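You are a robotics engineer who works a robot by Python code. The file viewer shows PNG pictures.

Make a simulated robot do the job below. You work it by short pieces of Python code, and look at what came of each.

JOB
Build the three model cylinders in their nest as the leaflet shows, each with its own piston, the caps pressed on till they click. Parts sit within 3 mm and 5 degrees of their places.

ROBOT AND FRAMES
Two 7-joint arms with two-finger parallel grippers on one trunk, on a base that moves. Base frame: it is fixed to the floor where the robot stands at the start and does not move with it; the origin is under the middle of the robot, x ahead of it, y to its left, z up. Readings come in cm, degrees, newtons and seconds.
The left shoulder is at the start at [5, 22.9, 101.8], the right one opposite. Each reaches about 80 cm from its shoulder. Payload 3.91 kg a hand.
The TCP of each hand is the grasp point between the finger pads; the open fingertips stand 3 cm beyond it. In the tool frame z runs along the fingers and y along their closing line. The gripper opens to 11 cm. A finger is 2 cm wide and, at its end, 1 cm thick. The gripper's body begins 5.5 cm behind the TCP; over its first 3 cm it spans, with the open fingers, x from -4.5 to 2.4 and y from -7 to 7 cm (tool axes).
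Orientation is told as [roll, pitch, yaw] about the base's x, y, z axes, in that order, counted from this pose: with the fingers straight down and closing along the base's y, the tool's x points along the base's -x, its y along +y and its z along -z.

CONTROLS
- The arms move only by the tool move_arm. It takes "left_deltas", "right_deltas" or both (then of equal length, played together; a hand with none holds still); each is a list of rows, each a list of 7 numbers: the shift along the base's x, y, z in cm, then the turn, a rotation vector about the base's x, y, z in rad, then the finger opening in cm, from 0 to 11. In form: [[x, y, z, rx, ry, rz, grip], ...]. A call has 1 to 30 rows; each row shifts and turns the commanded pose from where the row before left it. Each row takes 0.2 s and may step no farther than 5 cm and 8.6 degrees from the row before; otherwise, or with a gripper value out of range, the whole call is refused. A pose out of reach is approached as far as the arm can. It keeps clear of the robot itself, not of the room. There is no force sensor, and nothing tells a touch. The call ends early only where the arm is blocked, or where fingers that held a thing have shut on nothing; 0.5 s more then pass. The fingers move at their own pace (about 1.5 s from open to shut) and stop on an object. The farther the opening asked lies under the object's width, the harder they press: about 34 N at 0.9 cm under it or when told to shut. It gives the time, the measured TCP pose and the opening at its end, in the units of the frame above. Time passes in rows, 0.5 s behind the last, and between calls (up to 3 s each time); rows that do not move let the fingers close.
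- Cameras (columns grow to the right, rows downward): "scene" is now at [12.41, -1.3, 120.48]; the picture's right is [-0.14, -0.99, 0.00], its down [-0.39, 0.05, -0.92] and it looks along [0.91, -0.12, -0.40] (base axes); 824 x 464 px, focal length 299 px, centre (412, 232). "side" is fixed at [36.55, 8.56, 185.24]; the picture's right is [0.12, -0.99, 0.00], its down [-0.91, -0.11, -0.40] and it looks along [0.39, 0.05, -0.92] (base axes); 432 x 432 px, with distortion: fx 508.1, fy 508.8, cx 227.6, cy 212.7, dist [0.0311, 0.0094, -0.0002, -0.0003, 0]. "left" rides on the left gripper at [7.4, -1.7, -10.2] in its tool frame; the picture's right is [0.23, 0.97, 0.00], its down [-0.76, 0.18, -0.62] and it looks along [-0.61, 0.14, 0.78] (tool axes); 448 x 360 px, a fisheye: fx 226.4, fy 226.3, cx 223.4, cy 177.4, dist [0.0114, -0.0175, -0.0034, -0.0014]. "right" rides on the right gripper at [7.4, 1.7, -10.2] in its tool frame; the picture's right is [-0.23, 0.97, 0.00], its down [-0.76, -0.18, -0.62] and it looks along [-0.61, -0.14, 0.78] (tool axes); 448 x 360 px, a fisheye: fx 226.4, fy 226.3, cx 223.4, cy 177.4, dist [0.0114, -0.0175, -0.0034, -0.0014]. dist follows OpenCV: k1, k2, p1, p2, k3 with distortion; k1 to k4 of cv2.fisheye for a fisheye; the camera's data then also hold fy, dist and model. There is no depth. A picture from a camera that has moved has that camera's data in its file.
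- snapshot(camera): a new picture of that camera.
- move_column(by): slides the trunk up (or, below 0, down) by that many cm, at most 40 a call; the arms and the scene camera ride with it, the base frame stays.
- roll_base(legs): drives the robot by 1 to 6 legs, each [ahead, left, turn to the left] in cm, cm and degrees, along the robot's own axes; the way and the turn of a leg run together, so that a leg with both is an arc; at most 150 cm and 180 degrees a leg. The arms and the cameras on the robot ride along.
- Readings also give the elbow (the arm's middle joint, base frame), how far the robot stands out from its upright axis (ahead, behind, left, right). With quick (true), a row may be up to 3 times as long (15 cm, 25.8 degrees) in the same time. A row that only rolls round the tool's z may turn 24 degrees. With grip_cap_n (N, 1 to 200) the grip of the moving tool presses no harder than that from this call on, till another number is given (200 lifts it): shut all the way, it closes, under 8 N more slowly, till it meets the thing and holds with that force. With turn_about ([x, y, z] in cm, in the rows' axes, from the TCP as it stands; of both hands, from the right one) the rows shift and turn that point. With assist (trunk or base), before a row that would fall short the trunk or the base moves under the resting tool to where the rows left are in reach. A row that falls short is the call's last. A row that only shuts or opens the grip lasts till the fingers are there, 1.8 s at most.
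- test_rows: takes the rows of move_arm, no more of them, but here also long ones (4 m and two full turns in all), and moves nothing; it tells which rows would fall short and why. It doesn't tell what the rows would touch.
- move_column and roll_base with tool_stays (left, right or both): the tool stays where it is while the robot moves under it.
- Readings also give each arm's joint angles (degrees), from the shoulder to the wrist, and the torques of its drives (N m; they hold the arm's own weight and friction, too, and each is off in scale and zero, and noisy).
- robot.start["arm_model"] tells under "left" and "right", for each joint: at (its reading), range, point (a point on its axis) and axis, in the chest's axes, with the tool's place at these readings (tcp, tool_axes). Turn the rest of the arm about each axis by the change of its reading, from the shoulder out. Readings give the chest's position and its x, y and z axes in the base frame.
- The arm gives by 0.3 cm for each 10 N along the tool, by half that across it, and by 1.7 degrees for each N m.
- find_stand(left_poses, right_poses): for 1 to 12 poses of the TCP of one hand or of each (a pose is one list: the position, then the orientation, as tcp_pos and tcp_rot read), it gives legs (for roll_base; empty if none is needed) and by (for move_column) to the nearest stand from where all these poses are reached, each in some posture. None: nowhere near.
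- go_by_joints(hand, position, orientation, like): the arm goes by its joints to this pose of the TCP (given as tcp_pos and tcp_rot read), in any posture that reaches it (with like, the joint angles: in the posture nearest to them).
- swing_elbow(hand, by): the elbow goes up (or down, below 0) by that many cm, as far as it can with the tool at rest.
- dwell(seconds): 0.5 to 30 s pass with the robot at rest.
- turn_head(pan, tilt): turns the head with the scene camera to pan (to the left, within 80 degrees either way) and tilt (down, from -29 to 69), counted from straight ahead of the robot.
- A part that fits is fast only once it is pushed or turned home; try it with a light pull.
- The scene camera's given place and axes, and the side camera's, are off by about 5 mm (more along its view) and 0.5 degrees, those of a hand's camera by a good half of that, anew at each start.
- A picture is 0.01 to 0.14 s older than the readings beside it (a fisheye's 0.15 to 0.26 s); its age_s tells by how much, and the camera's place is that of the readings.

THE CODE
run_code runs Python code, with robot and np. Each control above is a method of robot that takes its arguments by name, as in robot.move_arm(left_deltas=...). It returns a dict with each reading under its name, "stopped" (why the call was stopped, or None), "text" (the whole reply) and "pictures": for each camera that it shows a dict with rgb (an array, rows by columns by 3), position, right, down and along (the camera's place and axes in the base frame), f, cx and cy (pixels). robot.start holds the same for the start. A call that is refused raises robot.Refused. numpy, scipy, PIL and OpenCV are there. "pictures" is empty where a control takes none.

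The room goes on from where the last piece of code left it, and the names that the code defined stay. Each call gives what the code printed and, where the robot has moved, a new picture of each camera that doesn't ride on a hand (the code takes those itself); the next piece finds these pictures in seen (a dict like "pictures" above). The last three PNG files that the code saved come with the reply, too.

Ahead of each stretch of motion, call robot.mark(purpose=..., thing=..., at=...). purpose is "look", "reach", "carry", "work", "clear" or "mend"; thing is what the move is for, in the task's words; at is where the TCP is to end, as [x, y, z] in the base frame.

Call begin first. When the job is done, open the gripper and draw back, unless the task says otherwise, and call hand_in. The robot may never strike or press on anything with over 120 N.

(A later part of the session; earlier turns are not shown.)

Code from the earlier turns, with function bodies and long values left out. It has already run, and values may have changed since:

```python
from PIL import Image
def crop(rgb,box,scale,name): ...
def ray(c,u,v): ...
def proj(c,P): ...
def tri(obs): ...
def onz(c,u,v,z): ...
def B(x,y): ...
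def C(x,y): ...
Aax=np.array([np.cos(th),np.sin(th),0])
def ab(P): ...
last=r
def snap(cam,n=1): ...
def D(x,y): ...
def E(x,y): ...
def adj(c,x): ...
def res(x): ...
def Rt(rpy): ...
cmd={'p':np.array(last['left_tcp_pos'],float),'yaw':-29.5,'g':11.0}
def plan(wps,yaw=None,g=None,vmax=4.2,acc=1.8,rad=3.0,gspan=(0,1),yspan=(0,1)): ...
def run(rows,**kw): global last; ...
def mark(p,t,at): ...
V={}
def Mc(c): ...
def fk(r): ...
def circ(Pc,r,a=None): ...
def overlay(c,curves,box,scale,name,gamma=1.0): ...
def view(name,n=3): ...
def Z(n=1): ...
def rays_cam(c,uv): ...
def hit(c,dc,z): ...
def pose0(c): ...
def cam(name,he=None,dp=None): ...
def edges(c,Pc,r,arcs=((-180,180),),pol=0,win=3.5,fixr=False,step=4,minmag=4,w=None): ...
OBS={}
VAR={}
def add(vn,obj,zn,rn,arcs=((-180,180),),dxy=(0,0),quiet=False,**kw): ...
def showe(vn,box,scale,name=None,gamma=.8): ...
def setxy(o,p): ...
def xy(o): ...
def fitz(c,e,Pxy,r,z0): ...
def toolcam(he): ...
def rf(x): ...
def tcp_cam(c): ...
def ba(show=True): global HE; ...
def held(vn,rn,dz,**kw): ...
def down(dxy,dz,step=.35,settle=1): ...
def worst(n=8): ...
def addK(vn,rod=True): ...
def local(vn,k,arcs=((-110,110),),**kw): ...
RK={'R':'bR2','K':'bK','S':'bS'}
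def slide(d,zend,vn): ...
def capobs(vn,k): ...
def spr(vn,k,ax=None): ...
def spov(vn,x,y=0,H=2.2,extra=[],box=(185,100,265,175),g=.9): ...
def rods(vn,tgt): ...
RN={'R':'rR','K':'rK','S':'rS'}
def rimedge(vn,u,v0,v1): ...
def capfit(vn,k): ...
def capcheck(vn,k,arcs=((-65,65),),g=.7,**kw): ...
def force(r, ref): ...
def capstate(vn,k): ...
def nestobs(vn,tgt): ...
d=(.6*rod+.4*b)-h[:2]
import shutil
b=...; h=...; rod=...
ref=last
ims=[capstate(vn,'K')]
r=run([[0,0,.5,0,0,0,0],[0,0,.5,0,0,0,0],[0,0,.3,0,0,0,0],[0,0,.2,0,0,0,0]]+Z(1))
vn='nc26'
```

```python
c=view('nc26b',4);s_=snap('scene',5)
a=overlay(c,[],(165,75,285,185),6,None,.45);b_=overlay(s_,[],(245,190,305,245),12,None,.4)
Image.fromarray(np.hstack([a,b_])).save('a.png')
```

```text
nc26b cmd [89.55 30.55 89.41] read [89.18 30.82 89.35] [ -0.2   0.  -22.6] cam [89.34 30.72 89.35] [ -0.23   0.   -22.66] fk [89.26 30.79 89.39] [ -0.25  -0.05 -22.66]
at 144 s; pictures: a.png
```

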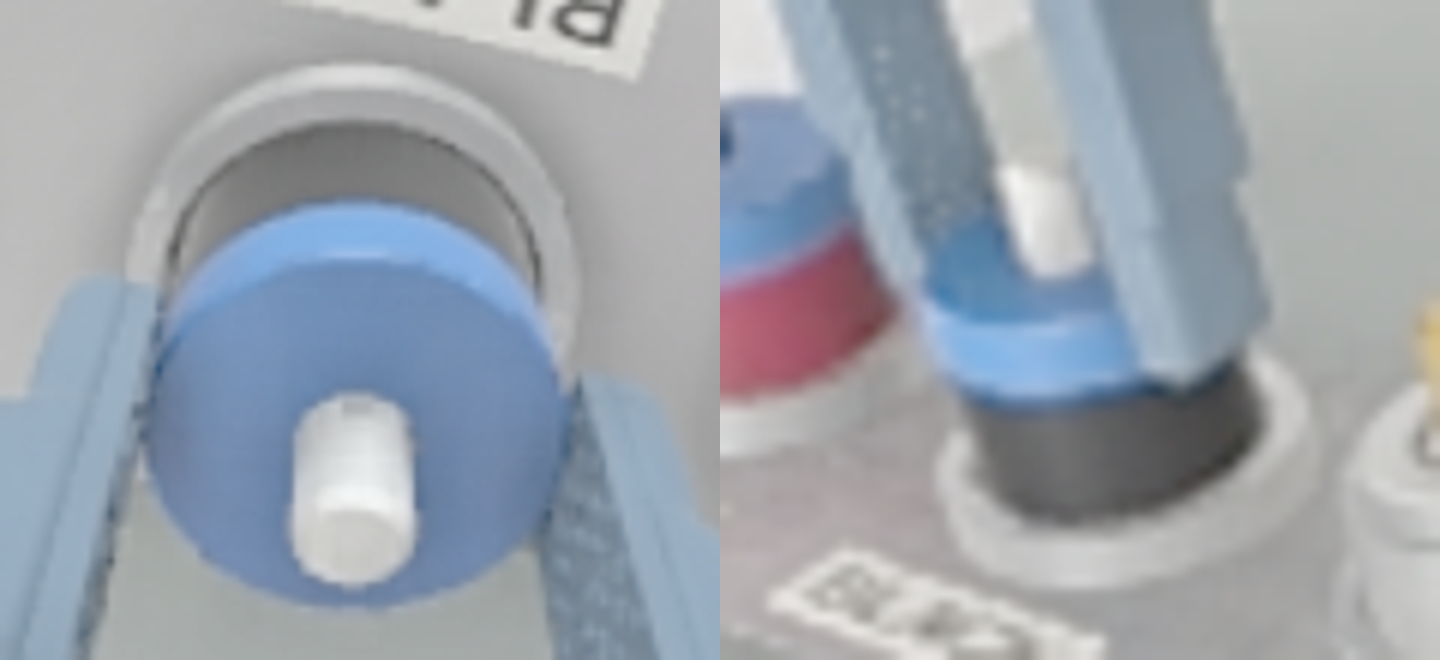

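```python
for k in [k for k in OBS if k[0] in('nc26','nc16')]: del OBS[k]
mark('carry','black cylinder back onto its seat',[*cmd['p'][:2],88.95])
r=run([[0,-.03,-.25,0,0,0,0],[0,0,-.22,0,0,0,0]]);print(force(r,ref))
mark('clear','black cylinder',cmd['p']+[0,0,5])
r=run([[0,0,0,0,0,0,5.7]]); c=view('nc27');overlay(c,[],(60,50,448,220),3.5,'b.png',.7)
assert r['left_grip_width']>5.4
t=xy('cap1')+[.2,-.1]
mark('reach','cap',[*t,85.6])
rows=plan([[*cmd['p'][:2],94.5],[*t,94],[*t,88.3]],yaw=-82.5,yspan=(.14,.92),rad=2.3,acc=1.6)
print(robot.test_rows(left_deltas=rows)['text'])
r=run(rows+Z(1)); vn='hc1';c=view(vn)
d=capfit(vn,'cap1');n=cam(vn)
foot=[np.r_[xy('cap1'),83.0]+np.array([[x,sg*y,0] for x in np.linspace(-1,1,7) for y in(2.9,3.4,3.95)])@n['R'].T for sg in(-1,1)]
overlay(n,foot,(40,20,410,230),4,'a.png');
```

```text
n 2 stopped None t 144.7 cmd [89.55 30.52 88.94] -22.5 got [89.41, 30.7, 88.94] [-0.1, 0.0, -22.6] w 4.5
   q [89.7, 89.6, -78.9, 92.8, 90.7, -100.8, 10.1] tau [5.67, 0.82, 5.96, -0.47, -0.38, 0.6, 0.01] elbow [63.67, 45.17, 102.48] chest [30.61, 1.74, 102.01]
[ 3.42  0.49 -2.77]
n 1 stopped None t 145.3 cmd [89.55 30.52 88.94] -22.5 got [89.33, 30.73, 88.92] [-0.1, 0.0, -22.6] w 5.71
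   q [89.7, 89.7, -79.0, 93.0, 90.6, -100.6, 10.2] tau [6.32, 1.29, 6.54, 0.02, 0.0, 0.06, 0.05] elbow [63.5, 45.17, 102.39] chest [30.65, 1.75, 102.0]
nc27 cmd [89.55 30.52 88.94] read [89.33 30.73 88.92] [ -0.1   0.  -22.6] cam [89.36 30.65 88.97] [ -0.12   0.01 -22.69] fk [89.28 30.74 88.97] [ -0.05  -0.09 -22.72]
every row is in reach
n 13 stopped None t 148.2 cmd [86.42  9.32 88.3 ] -82.5 got [85.98, 9.64, 88.29] [0.1, 0.2, -82.5] w 5.71
   q [91.1, 66.1, -81.7, 103.1, 92.4, -99.1, -15.7] tau [10.21, 0.08, 6.44, -0.59, 0.0, 0.02, 0.04] elbow [72.71, 35.94, 102.65] chest [30.72, 1.62, 101.93]
hc1 cmd [86.42  9.32 88.3 ] read [85.98  9.64 88.29] [  0.1   0.2 -82.5] cam [86.11  9.63 88.33] [  0.08   0.26 -82.46] fk [85.98  9.57 88.26] [  0.12   0.18 -82.46]
cap1 [86.26  9.43 83.54] 0.623 (35, 36) map [86.22  9.42] d [ 0.25 -0.19 -4.75] tool [-0.23  0.22  4.75]
at 148 s; pictures: scene, side, b.png, a.png
```

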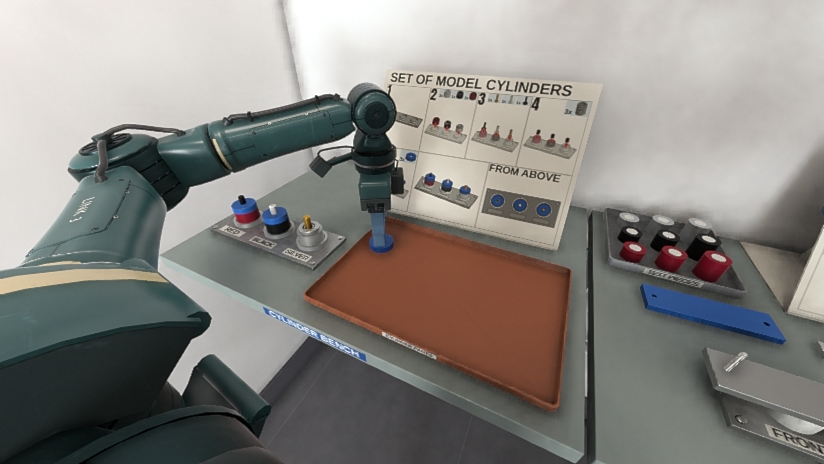

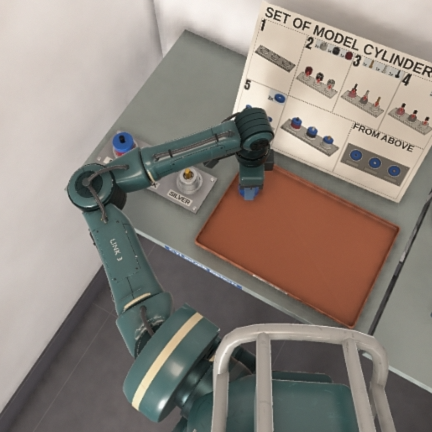

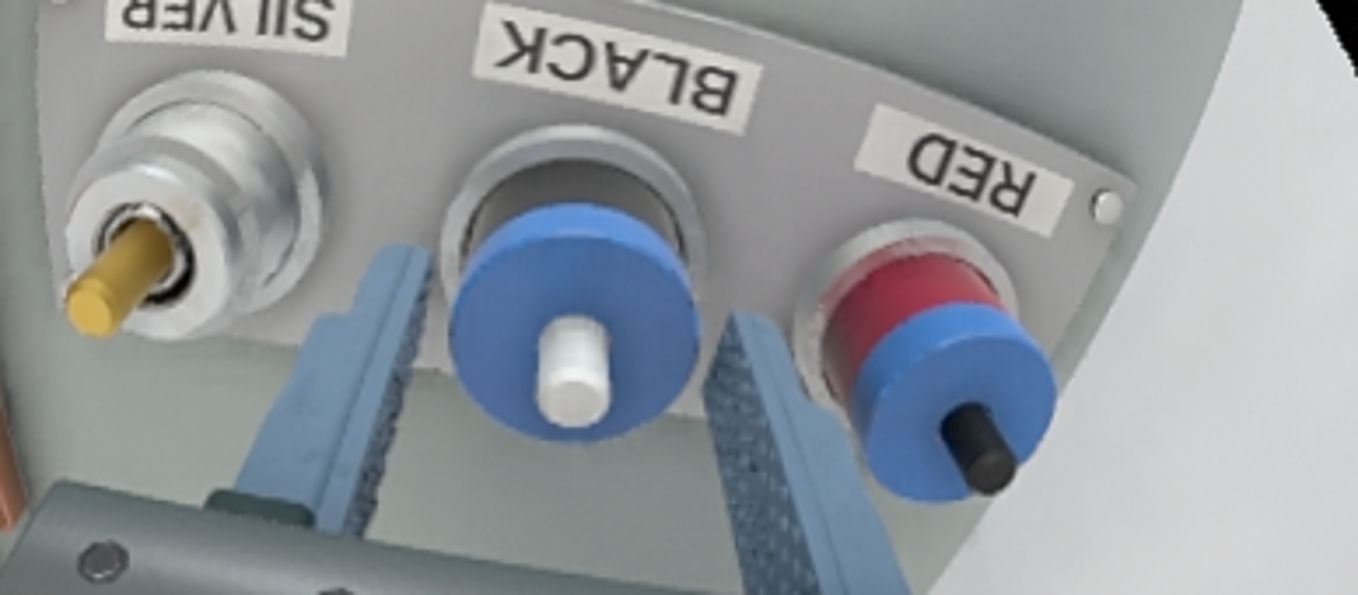

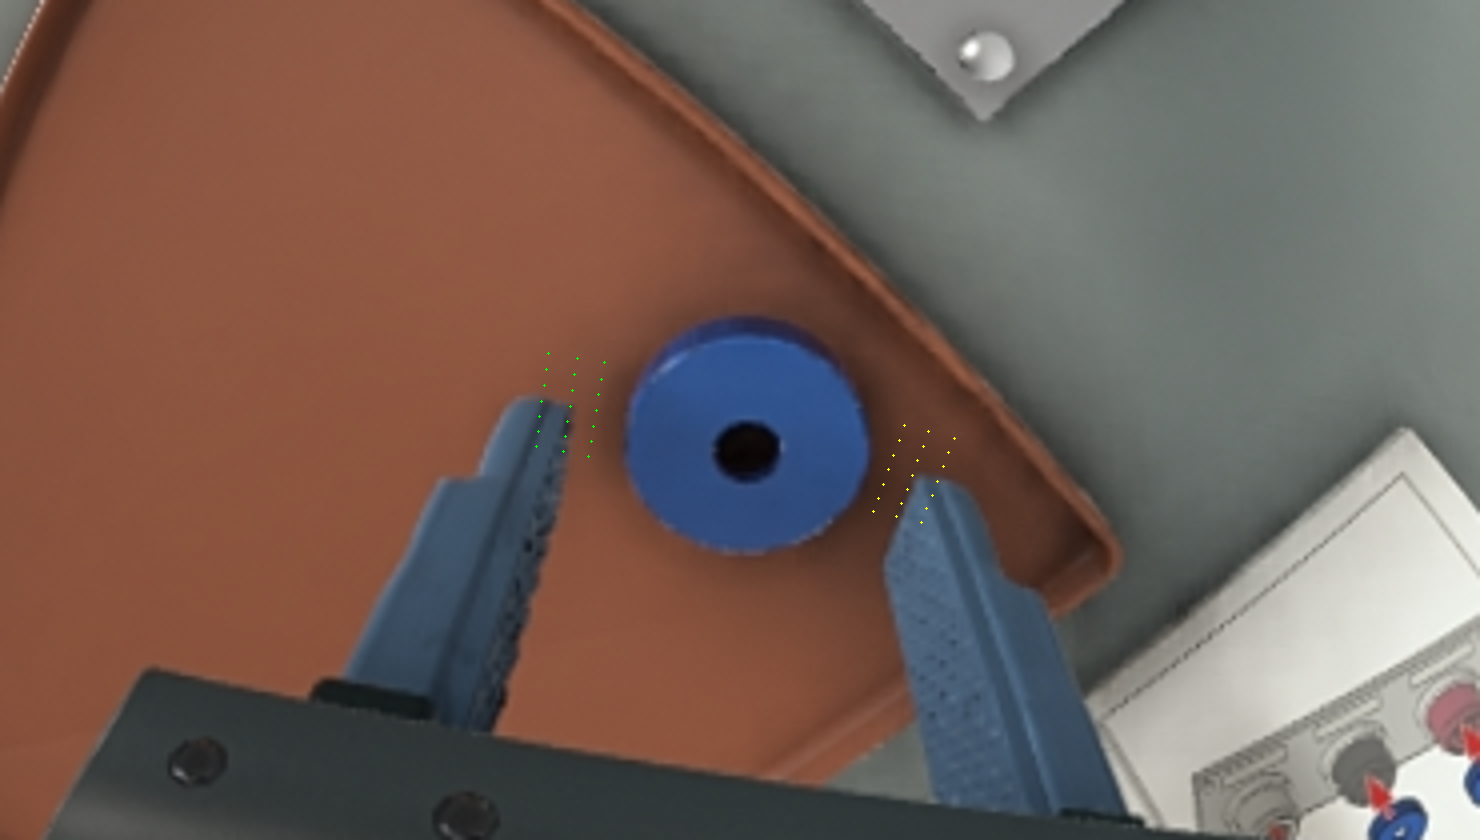

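```python
r=run(plan([[*(cmd['p'][:2]+.7*d[:2]),85.63]],acc=1.2)); vn='gc10';c=view(vn)
d=capfit(vn,'cap1');assert abs((cam(vn)['R'].T@d)[1])<.25
r=run([[0,0,0,0,0,0,0]]); c=view('gc1');d=capfit('gc1','cap1')
overlay(V['gc1'],[],(100,70,380,220),4,'b.png')
assert 4.35<r['left_grip_width']<4.65
CAP1=False
dzc=cam('gc1')['T'][2]-VAR['zcap']-.05;print(dzc)
n=cam('gc1');h=held('gc1','rhole',dzc,pol=1,w=[-.5,0,1],step=10);HO=list((n['R'].T@(h-n['T']))[:2]+[.01,0])
t=(xy('rS3')+xy('bS3'))/2+[.2,-.13]+HO[0]*Aax[:2]
mark('carry','cap',[*t,88.9])
r=run(plan([[*cmd['p'][:2],95],[*t,95.5],[*t,92.1]],yaw=-22.5,yspan=(.1,.88),rad=2.3,acc=1.4)+Z(2)); vn='nc3'; c=view(vn)
setxy('cK',[89.3,30.65]);setxy('rK5',[89.3,30.65]);RN['K']='rK5';CAPPED=['R','K']
n=cam(vn);h=held(vn,'rhole',dzc,pol=1,w=[-.5,0,1],step=10);HO=list((n['R'].T@(h-n['T']))[:2]+[.01,0])
h,rod,b=capcheck(vn,'S',arcs=((-50,50),),g=1,win=3)
```

```text
n 3 stopped None t 149.3 cmd [86.6   9.19 85.63] -82.5 got [86.32, 9.32, 85.78] [0.1, 0.2, -82.5] w 5.71
   q [88.0, 65.9, -82.7, 102.9, 90.3, -95.6, -15.9] tau [10.46, 0.6, 6.34, -0.56, 0.0, 0.07, 0.01] elbow [72.44, 36.19, 101.68] chest [30.72, 1.63, 101.93]
gc10 cmd [86.6   9.19 85.63] read [86.32  9.32 85.78] [  0.1   0.2 -82.5] cam [86.2   9.3  85.69] [  0.06   0.21 -82.45] fk [86.26  9.3  85.59] [  0.1    0.11 -82.41]
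cap1 [86.24  9.41 83.54] 0.63 (35, 36) map [86.22  9.42] d [-0.01  0.1  -2.15] tool [0.09 0.   2.15]
n 1 stopped None t 150.3 cmd [86.6   9.19 85.63] -82.5 got [86.28, 9.31, 85.82] [0.1, 0.2, -82.5] w 4.46
   q [88.0, 65.9, -82.6, 103.0, 90.3, -95.7, -15.9] tau [10.62, 0.55, 6.5, -0.35, 0.09, -0.04, -0.01] elbow [72.44, 36.19, 101.68] chest [30.73, 1.63, 101.93]
gc1 cmd [86.6   9.19 85.63] read [86.28  9.31 85.82] [  0.1   0.2 -82.5] cam [86.16  9.29 85.73] [  0.05   0.23 -82.44] fk [86.23  9.29 85.64] [  0.13   0.12 -82.51]
cap1 [86.19  9.28 83.54] 0.638 (34, 36) map [86.22  9.42] d [-0.02 -0.02 -2.19] tool [-0.02 -0.02  2.19]
2.1395421352461854
held [86.18  9.31 83.59] 0.632 (36, 36) tool [ 0.01 -0.03  2.14]
n 15 stopped None t 153.5 cmd [86.2  22.62 92.1 ] -22.5 got [85.93, 22.79, 92.09] [0.1, -0.2, -22.7] w 4.46
   q [94.9, 84.5, -78.7, 103.8, 94.3, -105.5, 26.8] tau [6.91, 0.02, 6.3, -0.66, 0.06, 0.1, -0.01] elbow [65.97, 43.41, 102.62] chest [30.73, 1.63, 101.91]
nc3 cmd [86.2  22.62 92.1 ] read [85.93 22.79 92.09] [  0.1  -0.2 -22.7] cam [86.11 22.79 92.01] [  0.13  -0.05 -22.59] fk [86.04 22.71 91.93] [  0.07  -0.13 -22.68]
held [85.99 22.74 89.87] 0.641 (27, 36) tool [ 0.01 -0.03  2.14]
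chi2 1003.9 HE [ 0.05  0.   -0.01 -0.15 -0.08  0.3 ]
local bS3 [86.01 22.78 85.68] (25, 25) map [86.01 22.77]
hole [85.99 22.76 89.89] to rod [-0.04  0.02] to barrel [0.02 0.03]
at 154 s; pictures: scene, side, b.png, a.png
```

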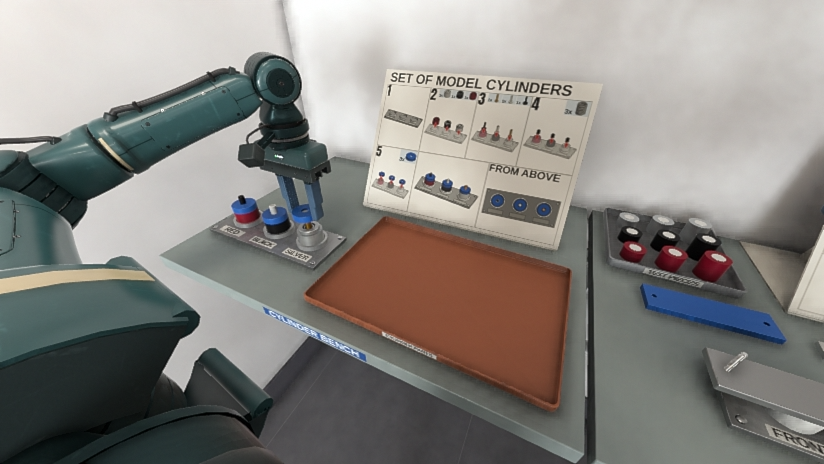

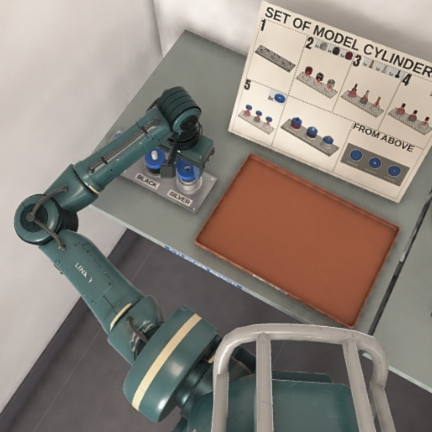

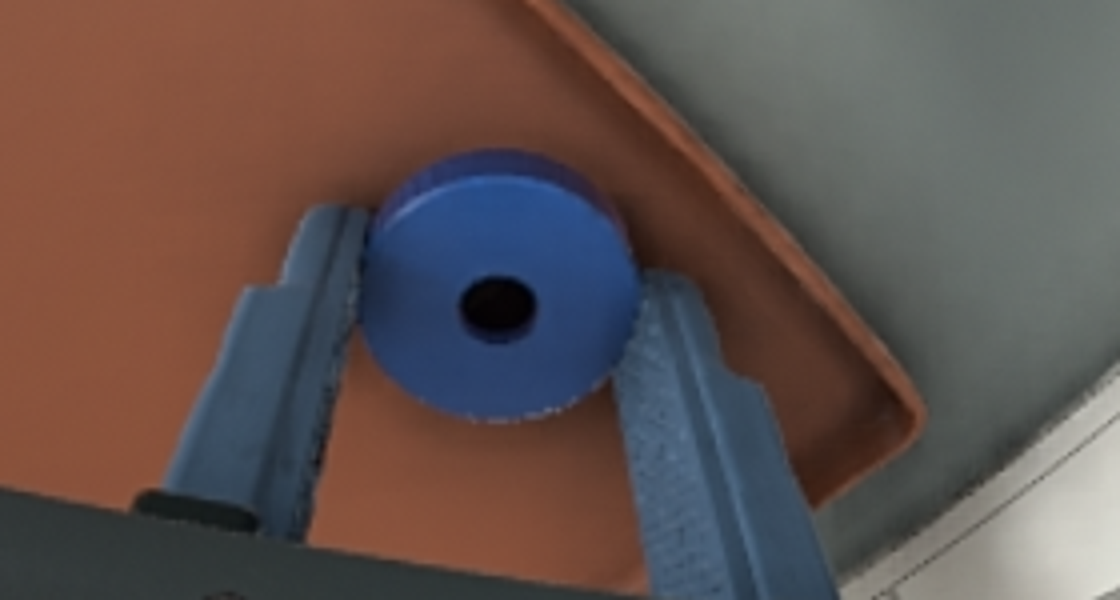

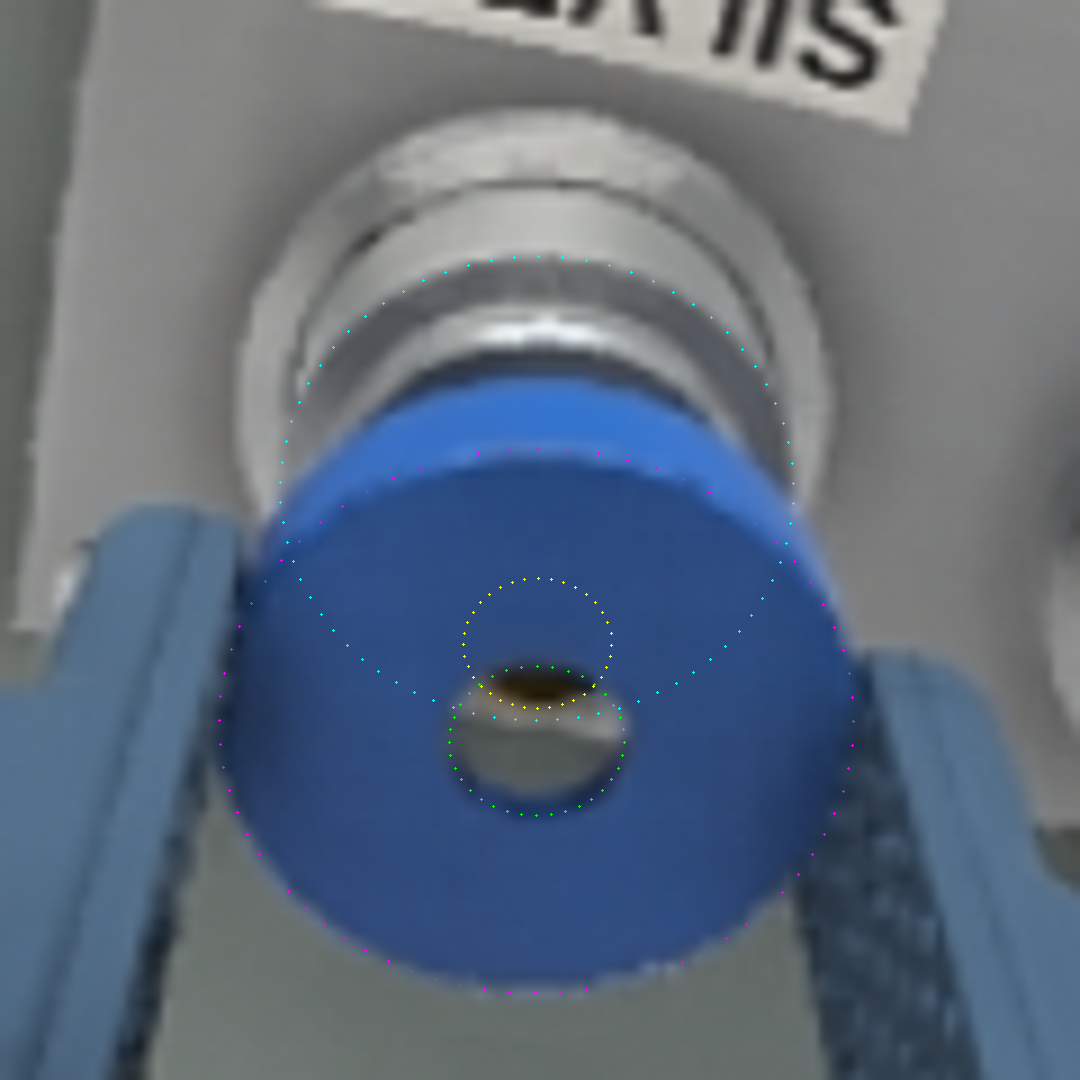

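```python
ref=last
r=run([[-.01,.02,-.4,0,0,0,0],[0,0,-.35,0,0,0,0],[0,0,-.25,0,0,0,0],[0,0,-.25,0,0,0,0],[0,0,-.35,0,0,0,0],[0,0,-.3,0,0,0,0]]+Z(1)); vn='nc33'; c=view(vn);print(force(r,ref))
setxy('bS4',xy('bS3'));RK['S']='bS4'
h,rod,b=capcheck(vn,'S',arcs=((-50,50),),g=1,win=2.5,w=[1,0,0])
```

```text
n 7 stopped None t 155.0 cmd [86.19 22.64 90.2 ] -22.5 got [86.06, 22.88, 90.07] [0.1, -0.2, -22.7] w 4.46
   q [92.7, 85.6, -79.8, 105.0, 93.4, -102.4, 26.6] tau [6.97, 0.7, 6.24, -0.3, 0.08, 0.02, 0.03] elbow [65.35, 43.72, 102.82] chest [30.72, 1.62, 101.91]
nc33 cmd [86.19 22.64 90.2 ] read [86.06 22.88 90.07] [  0.1  -0.2 -22.7] cam [85.88 22.91 90.22] [  0.13  -0.08 -22.68] fk [85.92 22.82 90.03] [  0.17  -0.08 -22.72]
[-0.55  0.25  0.1 ]
chi2 1036.4 HE [ 0.05  0.   -0.01 -0.15 -0.08  0.3 ]
local bS4 [86.   22.81 85.68] (25, 25) map [86.   22.81]
hole [85.99 22.9  88.09] to rod [-0.03 -0.13] to barrel [ 0.01 -0.1 ]
at 155 s; pictures: scene, side, a.png
```

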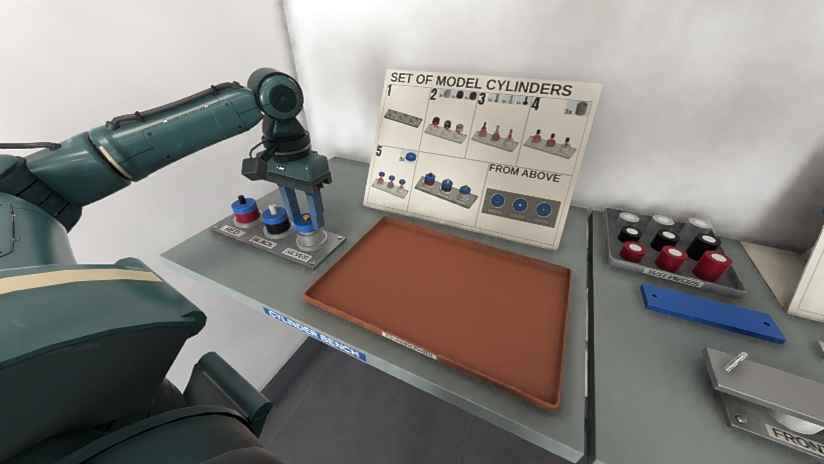

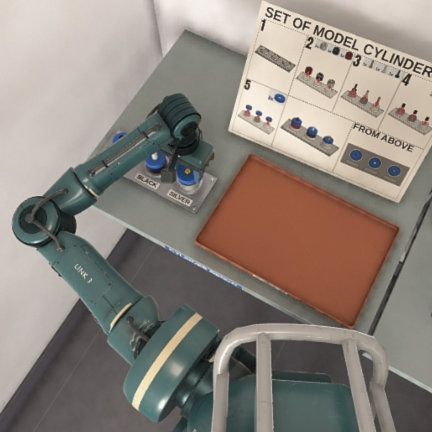

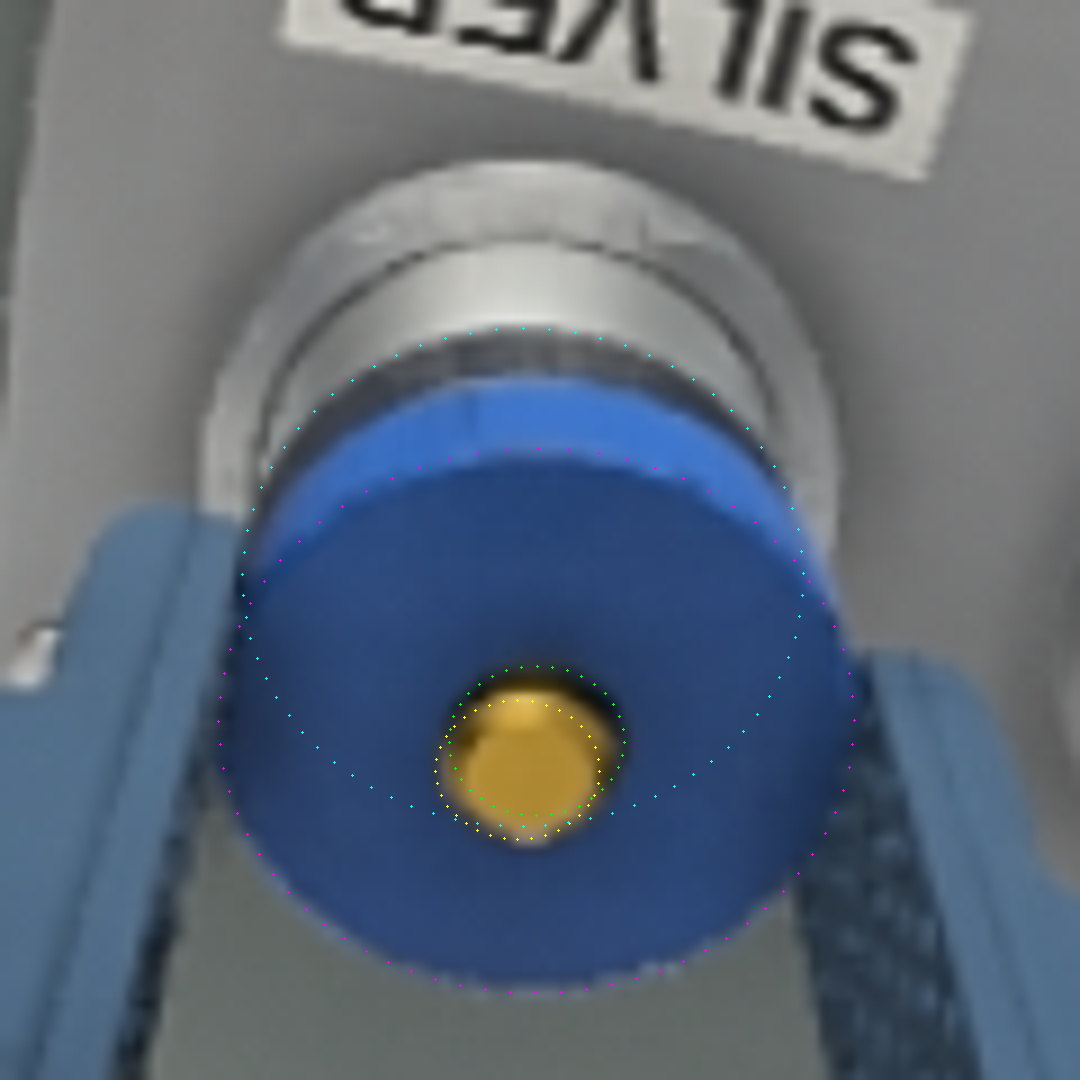

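```python
ref=last
r=run([[.02,-.08,-.25,0,0,0,0],[0,0,-.28,0,0,0,0],[0,0,-.3,0,0,0,0],[0,0,-.3,0,0,0,0],[0,0,-.3,0,0,0,0]]);print('F',force(r,ref))
assert r['left_tcp_pos'][2]<89.35
mark('work','cap on the silver barrel',[*cmd['p'][:2],89.05])
r=run([[0,0,-.27,0,0,0,0],[0,0,-.27,0,0,0,0],[0,0,-.21,0,0,0,0]]+Z(1));print('F',force(r,ref))
vn='nc35'; c=view(vn);ims=[capstate(vn,'S')];sA=overlay(snap('scene',3),[],(255,190,340,260),9,None)
mark('work','cap on the silver barrel, light pull',[*cmd['p'][:2],89.5])
r=run([[0,0,.5,0,0,0,0],[0,0,.5,0,0,0,0],[0,0,.32,0,0,0,0],[0,0,.2,0,0,0,0]]+Z(2)); vn='nc36'; c=view(vn)
print('F',force(r,ref))
ims.append(capstate(vn,'S'));Image.fromarray(np.hstack(ims)).save('a.png')
Image.fromarray(np.hstack([sA,overlay(snap('scene',3),[],(255,190,340,260),9,None)])).save('b.png')
```

```text
n 5 stopped None t 156.4 cmd [86.21 22.56 88.77] -22.5 got [86.05, 22.81, 89.12] [0.4, -0.1, -22.8] w 4.46
   q [91.4, 85.6, -80.4, 105.3, 92.6, -100.6, 26.8] tau [4.4, -0.53, 3.97, 0.48, 0.94, 0.18, 0.06] elbow [65.44, 43.89, 102.09] chest [30.7, 1.63, 101.92]
F [-2.65 -3.36 -7.29]
n 4 stopped None t 157.3 cmd [86.21 22.56 88.02] -22.5 got [86.04, 22.82, 89.1] [0.2, -0.7, -22.5] w 4.46
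   q [91.1, 85.9, -80.3, 105.4, 92.5, -100.0, 26.6] tau [-0.9, -0.13, -0.86, 1.04, 0.85, 0.37, -0.01] elbow [65.02, 43.76, 102.41] chest [30.53, 1.75, 102.0]
F [ -1.66  -3.92 -23.49]
nc35 cmd [86.21 22.56 88.02] read [86.04 22.82 89.1 ] [  0.2  -0.7 -22.5] cam [86.05 22.75 88.94] [  0.23  -0.74 -22.63] fk [85.94 22.86 89.04] [  0.31  -0.65 -22.65]
chi2 1050.9 HE [ 0.05  0.   -0.01 -0.15 -0.08  0.3 ]
T [86.01 22.76 89.02] shoulder z 85.68637011485207
held [85.99 22.72 86.88] 2.272 (30, 30) tool [ 0.03 -0.06  2.14]
held [85.99 22.74 85.71] 2.272 (28, 28) tool [ 0.05 -0.04  3.31]
n 6 stopped None t 158.6 cmd [86.21 22.56 89.54] -22.5 got [86.06, 22.67, 89.49] [0.1, -0.2, -22.7] w 4.46
   q [91.3, 85.4, -79.6, 105.0, 92.9, -101.2, 26.7] tau [8.43, -0.13, 6.87, -0.12, 0.4, 0.02, 0.02] elbow [65.34, 43.63, 102.22] chest [30.77, 1.75, 101.92]
nc36 cmd [86.21 22.56 89.54] read [86.06 22.67 89.49] [  0.1  -0.2 -22.7] cam [86.07 22.74 89.39] [  0.15  -0.17 -22.69] fk [86.14 22.74 89.33] [  0.19  -0.17 -22.73]
F [-1.18 -1.12  2.91]
chi2 1062.8 HE [ 0.05  0.   -0.01 -0.15 -0.09  0.3 ]
T [86.06 22.72 89.36] shoulder z 85.69145135877766
held [86.   22.68 87.22] 2.273 (30, 30) tool [ 0.04 -0.06  2.14]
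held [86.01 22.7  86.05] 2.273 (28, 28) tool [ 0.04 -0.04  3.31]
at 159 s; pictures: scene, side, a.png, b.png
```

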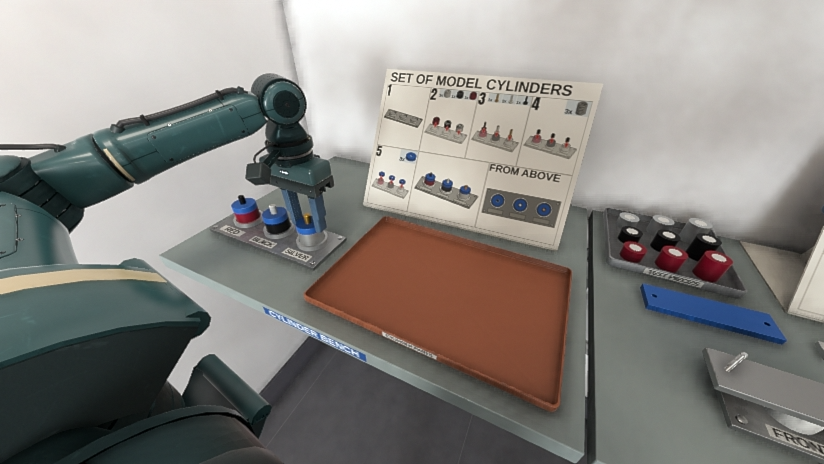

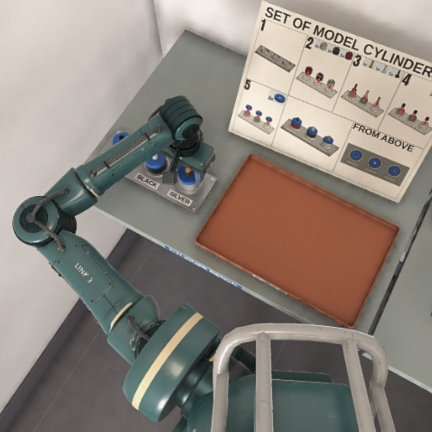

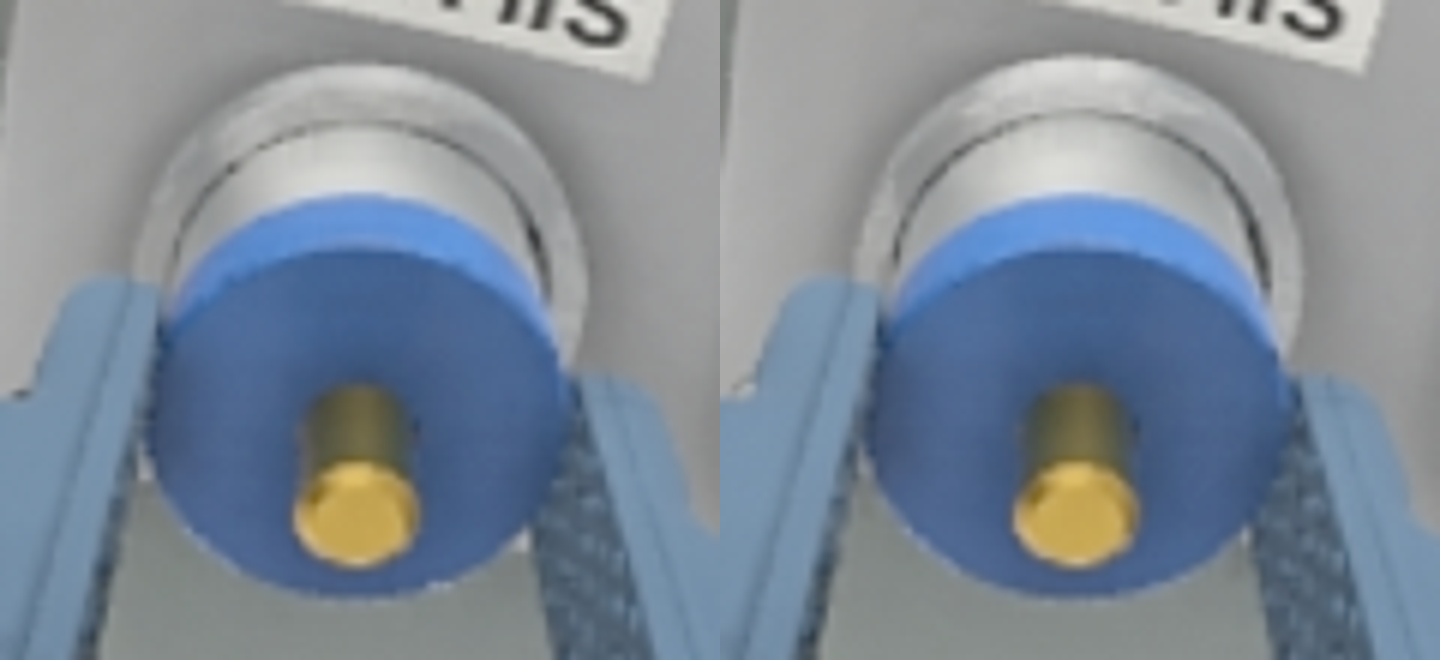

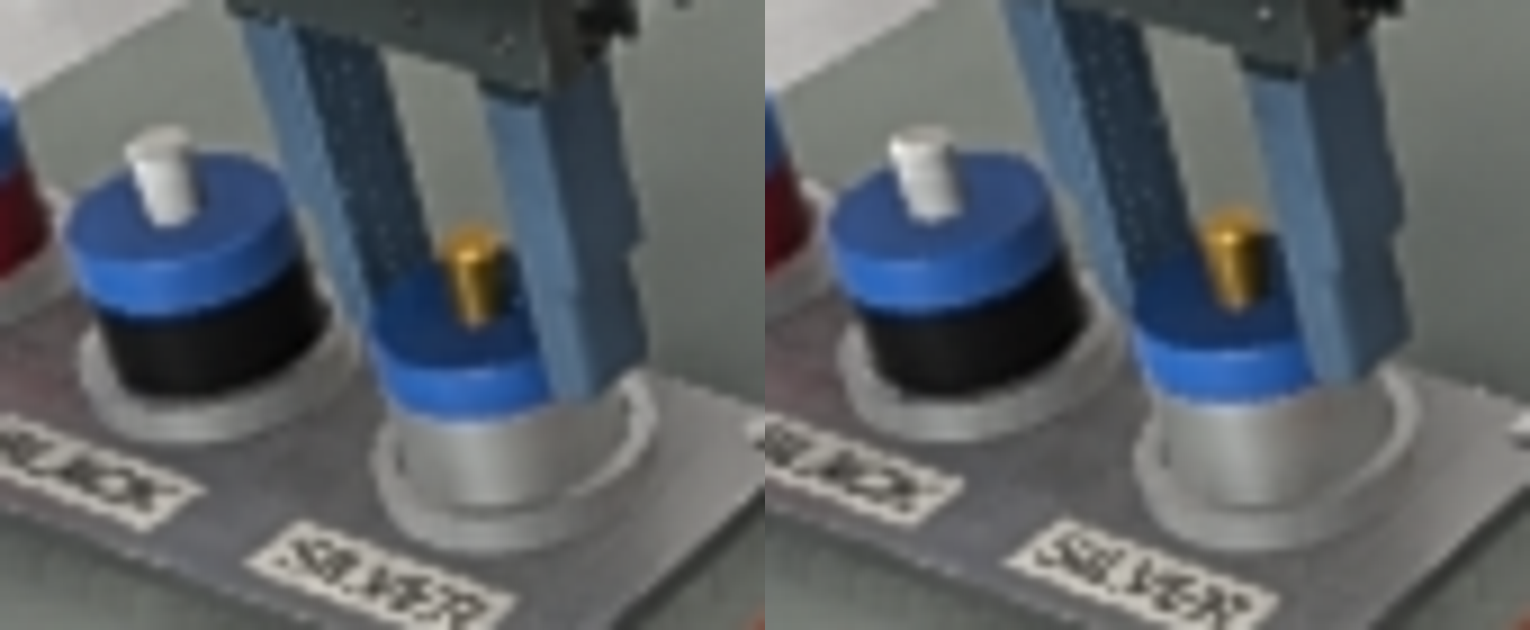

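```python
mark('carry','silver cylinder back onto its seat',[*cmd['p'][:2],89.05])
r=run([[0,.02,-.27,0,0,0,0],[0,0,-.22,0,0,0,0]]);print(force(r,ref))
end=np.r_[cmd['p'][:2]-4*Aax[:2],103]
mark('clear','finished cylinders',end)
r=run([[0,0,0,0,0,0,6.2]]); c=view('nc37');assert r['left_grip_width']>5.6
rows=plan([[*cmd['p'][:2],96],end],rad=3,acc=1.6)
print(robot.test_rows(left_deltas=rows)['text'])
r=run(rows+Z(1));vn='fin';c=view(vn)
setxy('cS',[86.02,22.75]);setxy('rS5',[86.02,22.75]);RN['S']='rS5';CAPPED=['R','K','S']
nestobs('nc37','');rods('nc37','');ba(False)
for k in 'RKS': print(k,'cap-ring',xy('c'+k)-xy('ring'+k),'rod-ring',xy(RN[k])-xy('ring'+k))
print(VAR['zcn'],VAR['zrn'])
overlay(c,[],(120,40,400,170),5,'a.png',.8);crop(snap('scene',4)['rgb'],(200,170,360,275),8,'b.png')
```

```text
n 2 stopped None t 159.3 cmd [86.21 22.58 89.05] -22.5 got [86.11, 22.71, 89.01] [0.2, -0.4, -22.7] w 4.46
   q [90.9, 85.7, -79.8, 105.3, 92.7, -100.5, 26.7] tau [6.84, 0.49, 6.17, 0.26, 0.52, -0.09, 0.06] elbow [65.46, 43.59, 102.55] chest [30.76, 1.74, 101.93]
[-2.15 -1.03  0.24]
n 1 stopped None t 159.8 cmd [86.21 22.58 89.05] -22.5 got [86.12, 22.71, 89.02] [0.1, 0.0, -22.6] w 6.25
   q [90.9, 85.5, -79.8, 104.9, 93.0, -100.7, 26.5] tau [7.15, 0.14, 6.34, -0.72, 0.12, -0.07, 0.0] elbow [65.07, 43.75, 102.23] chest [30.75, 1.74, 101.92]
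nc37 cmd [86.21 22.58 89.05] read [86.12 22.71 89.02] [  0.1   0.  -22.6] cam [86.09 22.71 89.11] [ -0.1    0.01 -22.69] fk [86.12 22.75 89.02] [ -0.04   0.02 -22.75]
every row is in reach
n 8 stopped None t 162.1 cmd [ 82.52  24.11 103.  ] -22.5 got [82.32, 24.37, 103.01] [0.1, 0.1, -22.6] w 6.25
   q [166.6, 79.2, -137.4, 102.0, 107.9, -115.4, 28.2] tau [5.84, -9.04, 5.82, -1.53, 0.01, -0.02, 0.01] elbow [64.09, 43.98, 108.54] chest [30.72, 1.68, 101.9]
fin cmd [ 82.52  24.11 103.  ] read [ 82.32  24.37 103.01] [  0.1   0.1 -22.6] cam [ 82.46  24.23 102.92] [  0.01   0.1  -22.76] fk [ 82.35  24.27 102.9 ] [ -0.     0.07 -22.66]
chi2 1081.1 HE [ 0.05  0.   -0.   -0.15 -0.08  0.3 ]
R cap-ring [-0.03 -0.04] rod-ring [-0.   -0.03]
K cap-ring [0.05 0.01] rod-ring [ 0.1  -0.01]
S cap-ring [-0.   -0.04] rod-ring [-0.05 -0.03]
86.89481595678632 88.51862888277766
at 162 s; pictures: scene, side, a.png, b.png
```

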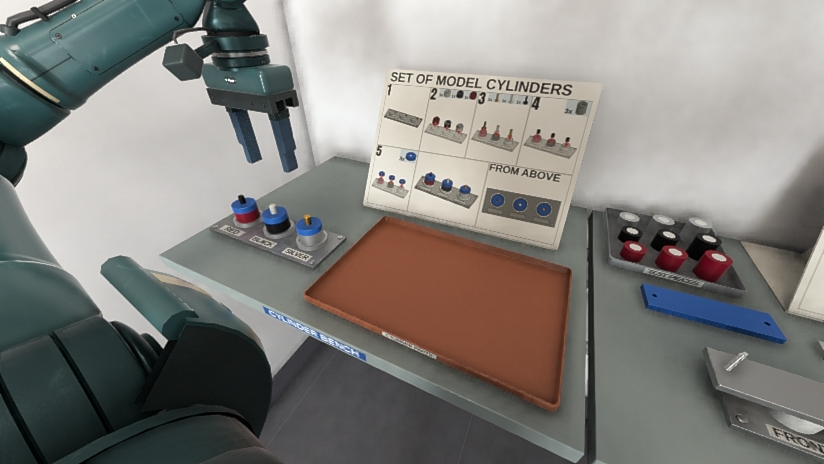

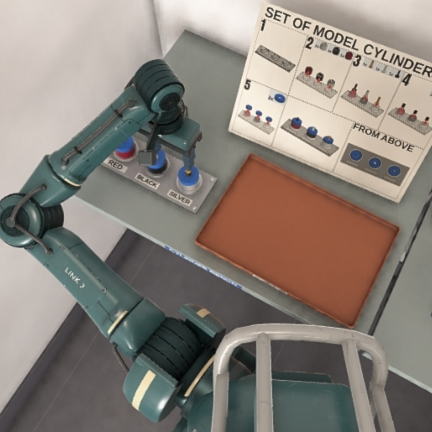

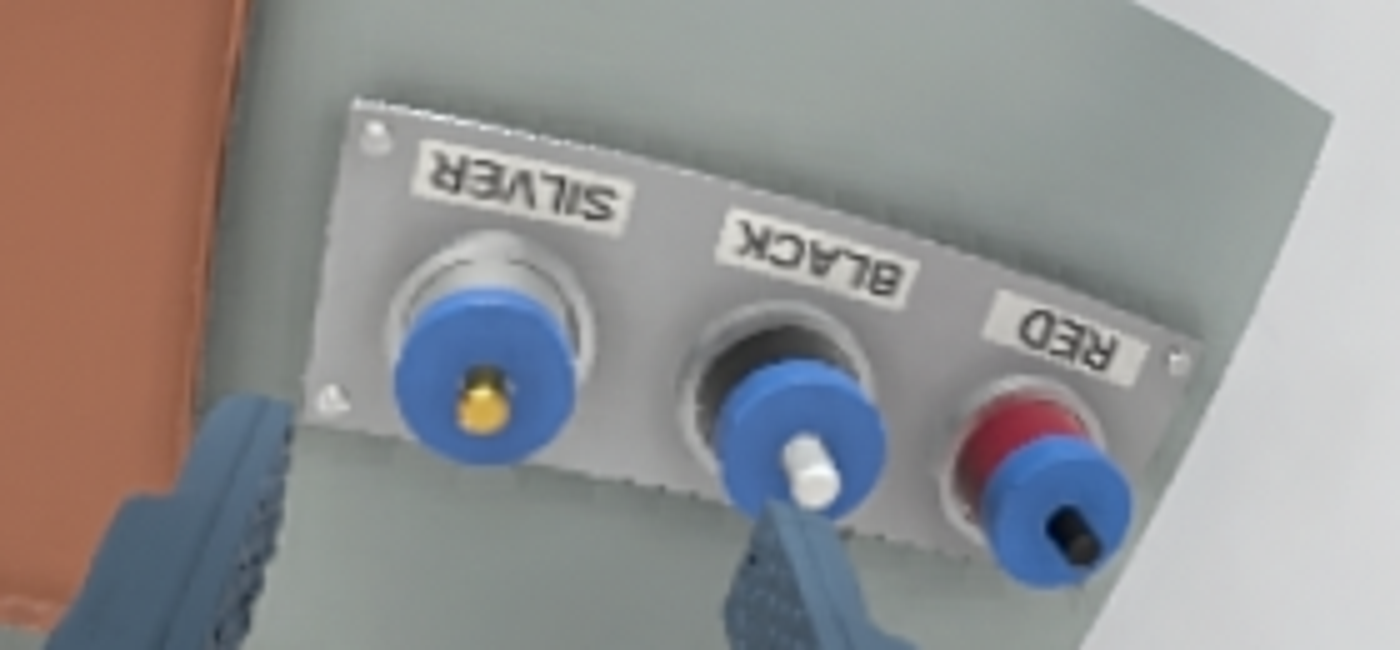

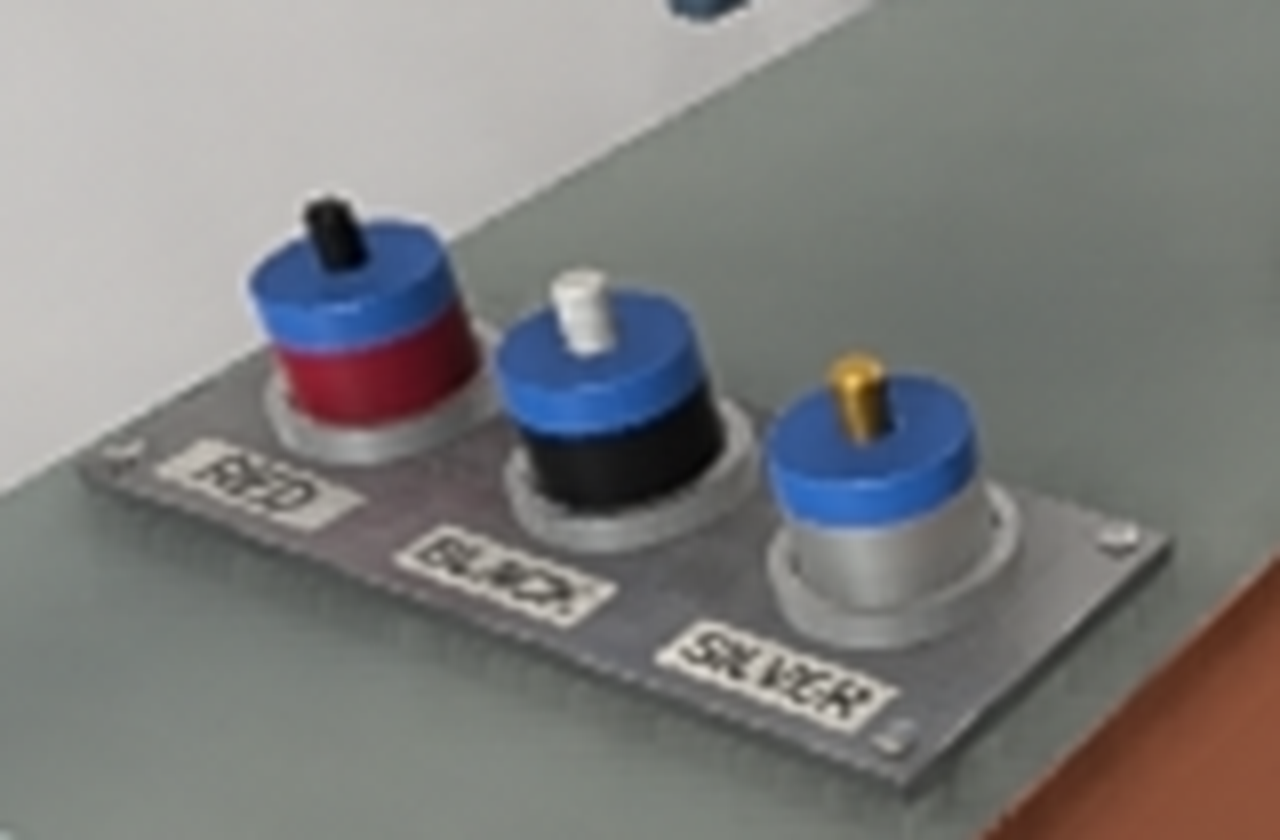

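Request:
hand_in()

```text
Handed in.
```

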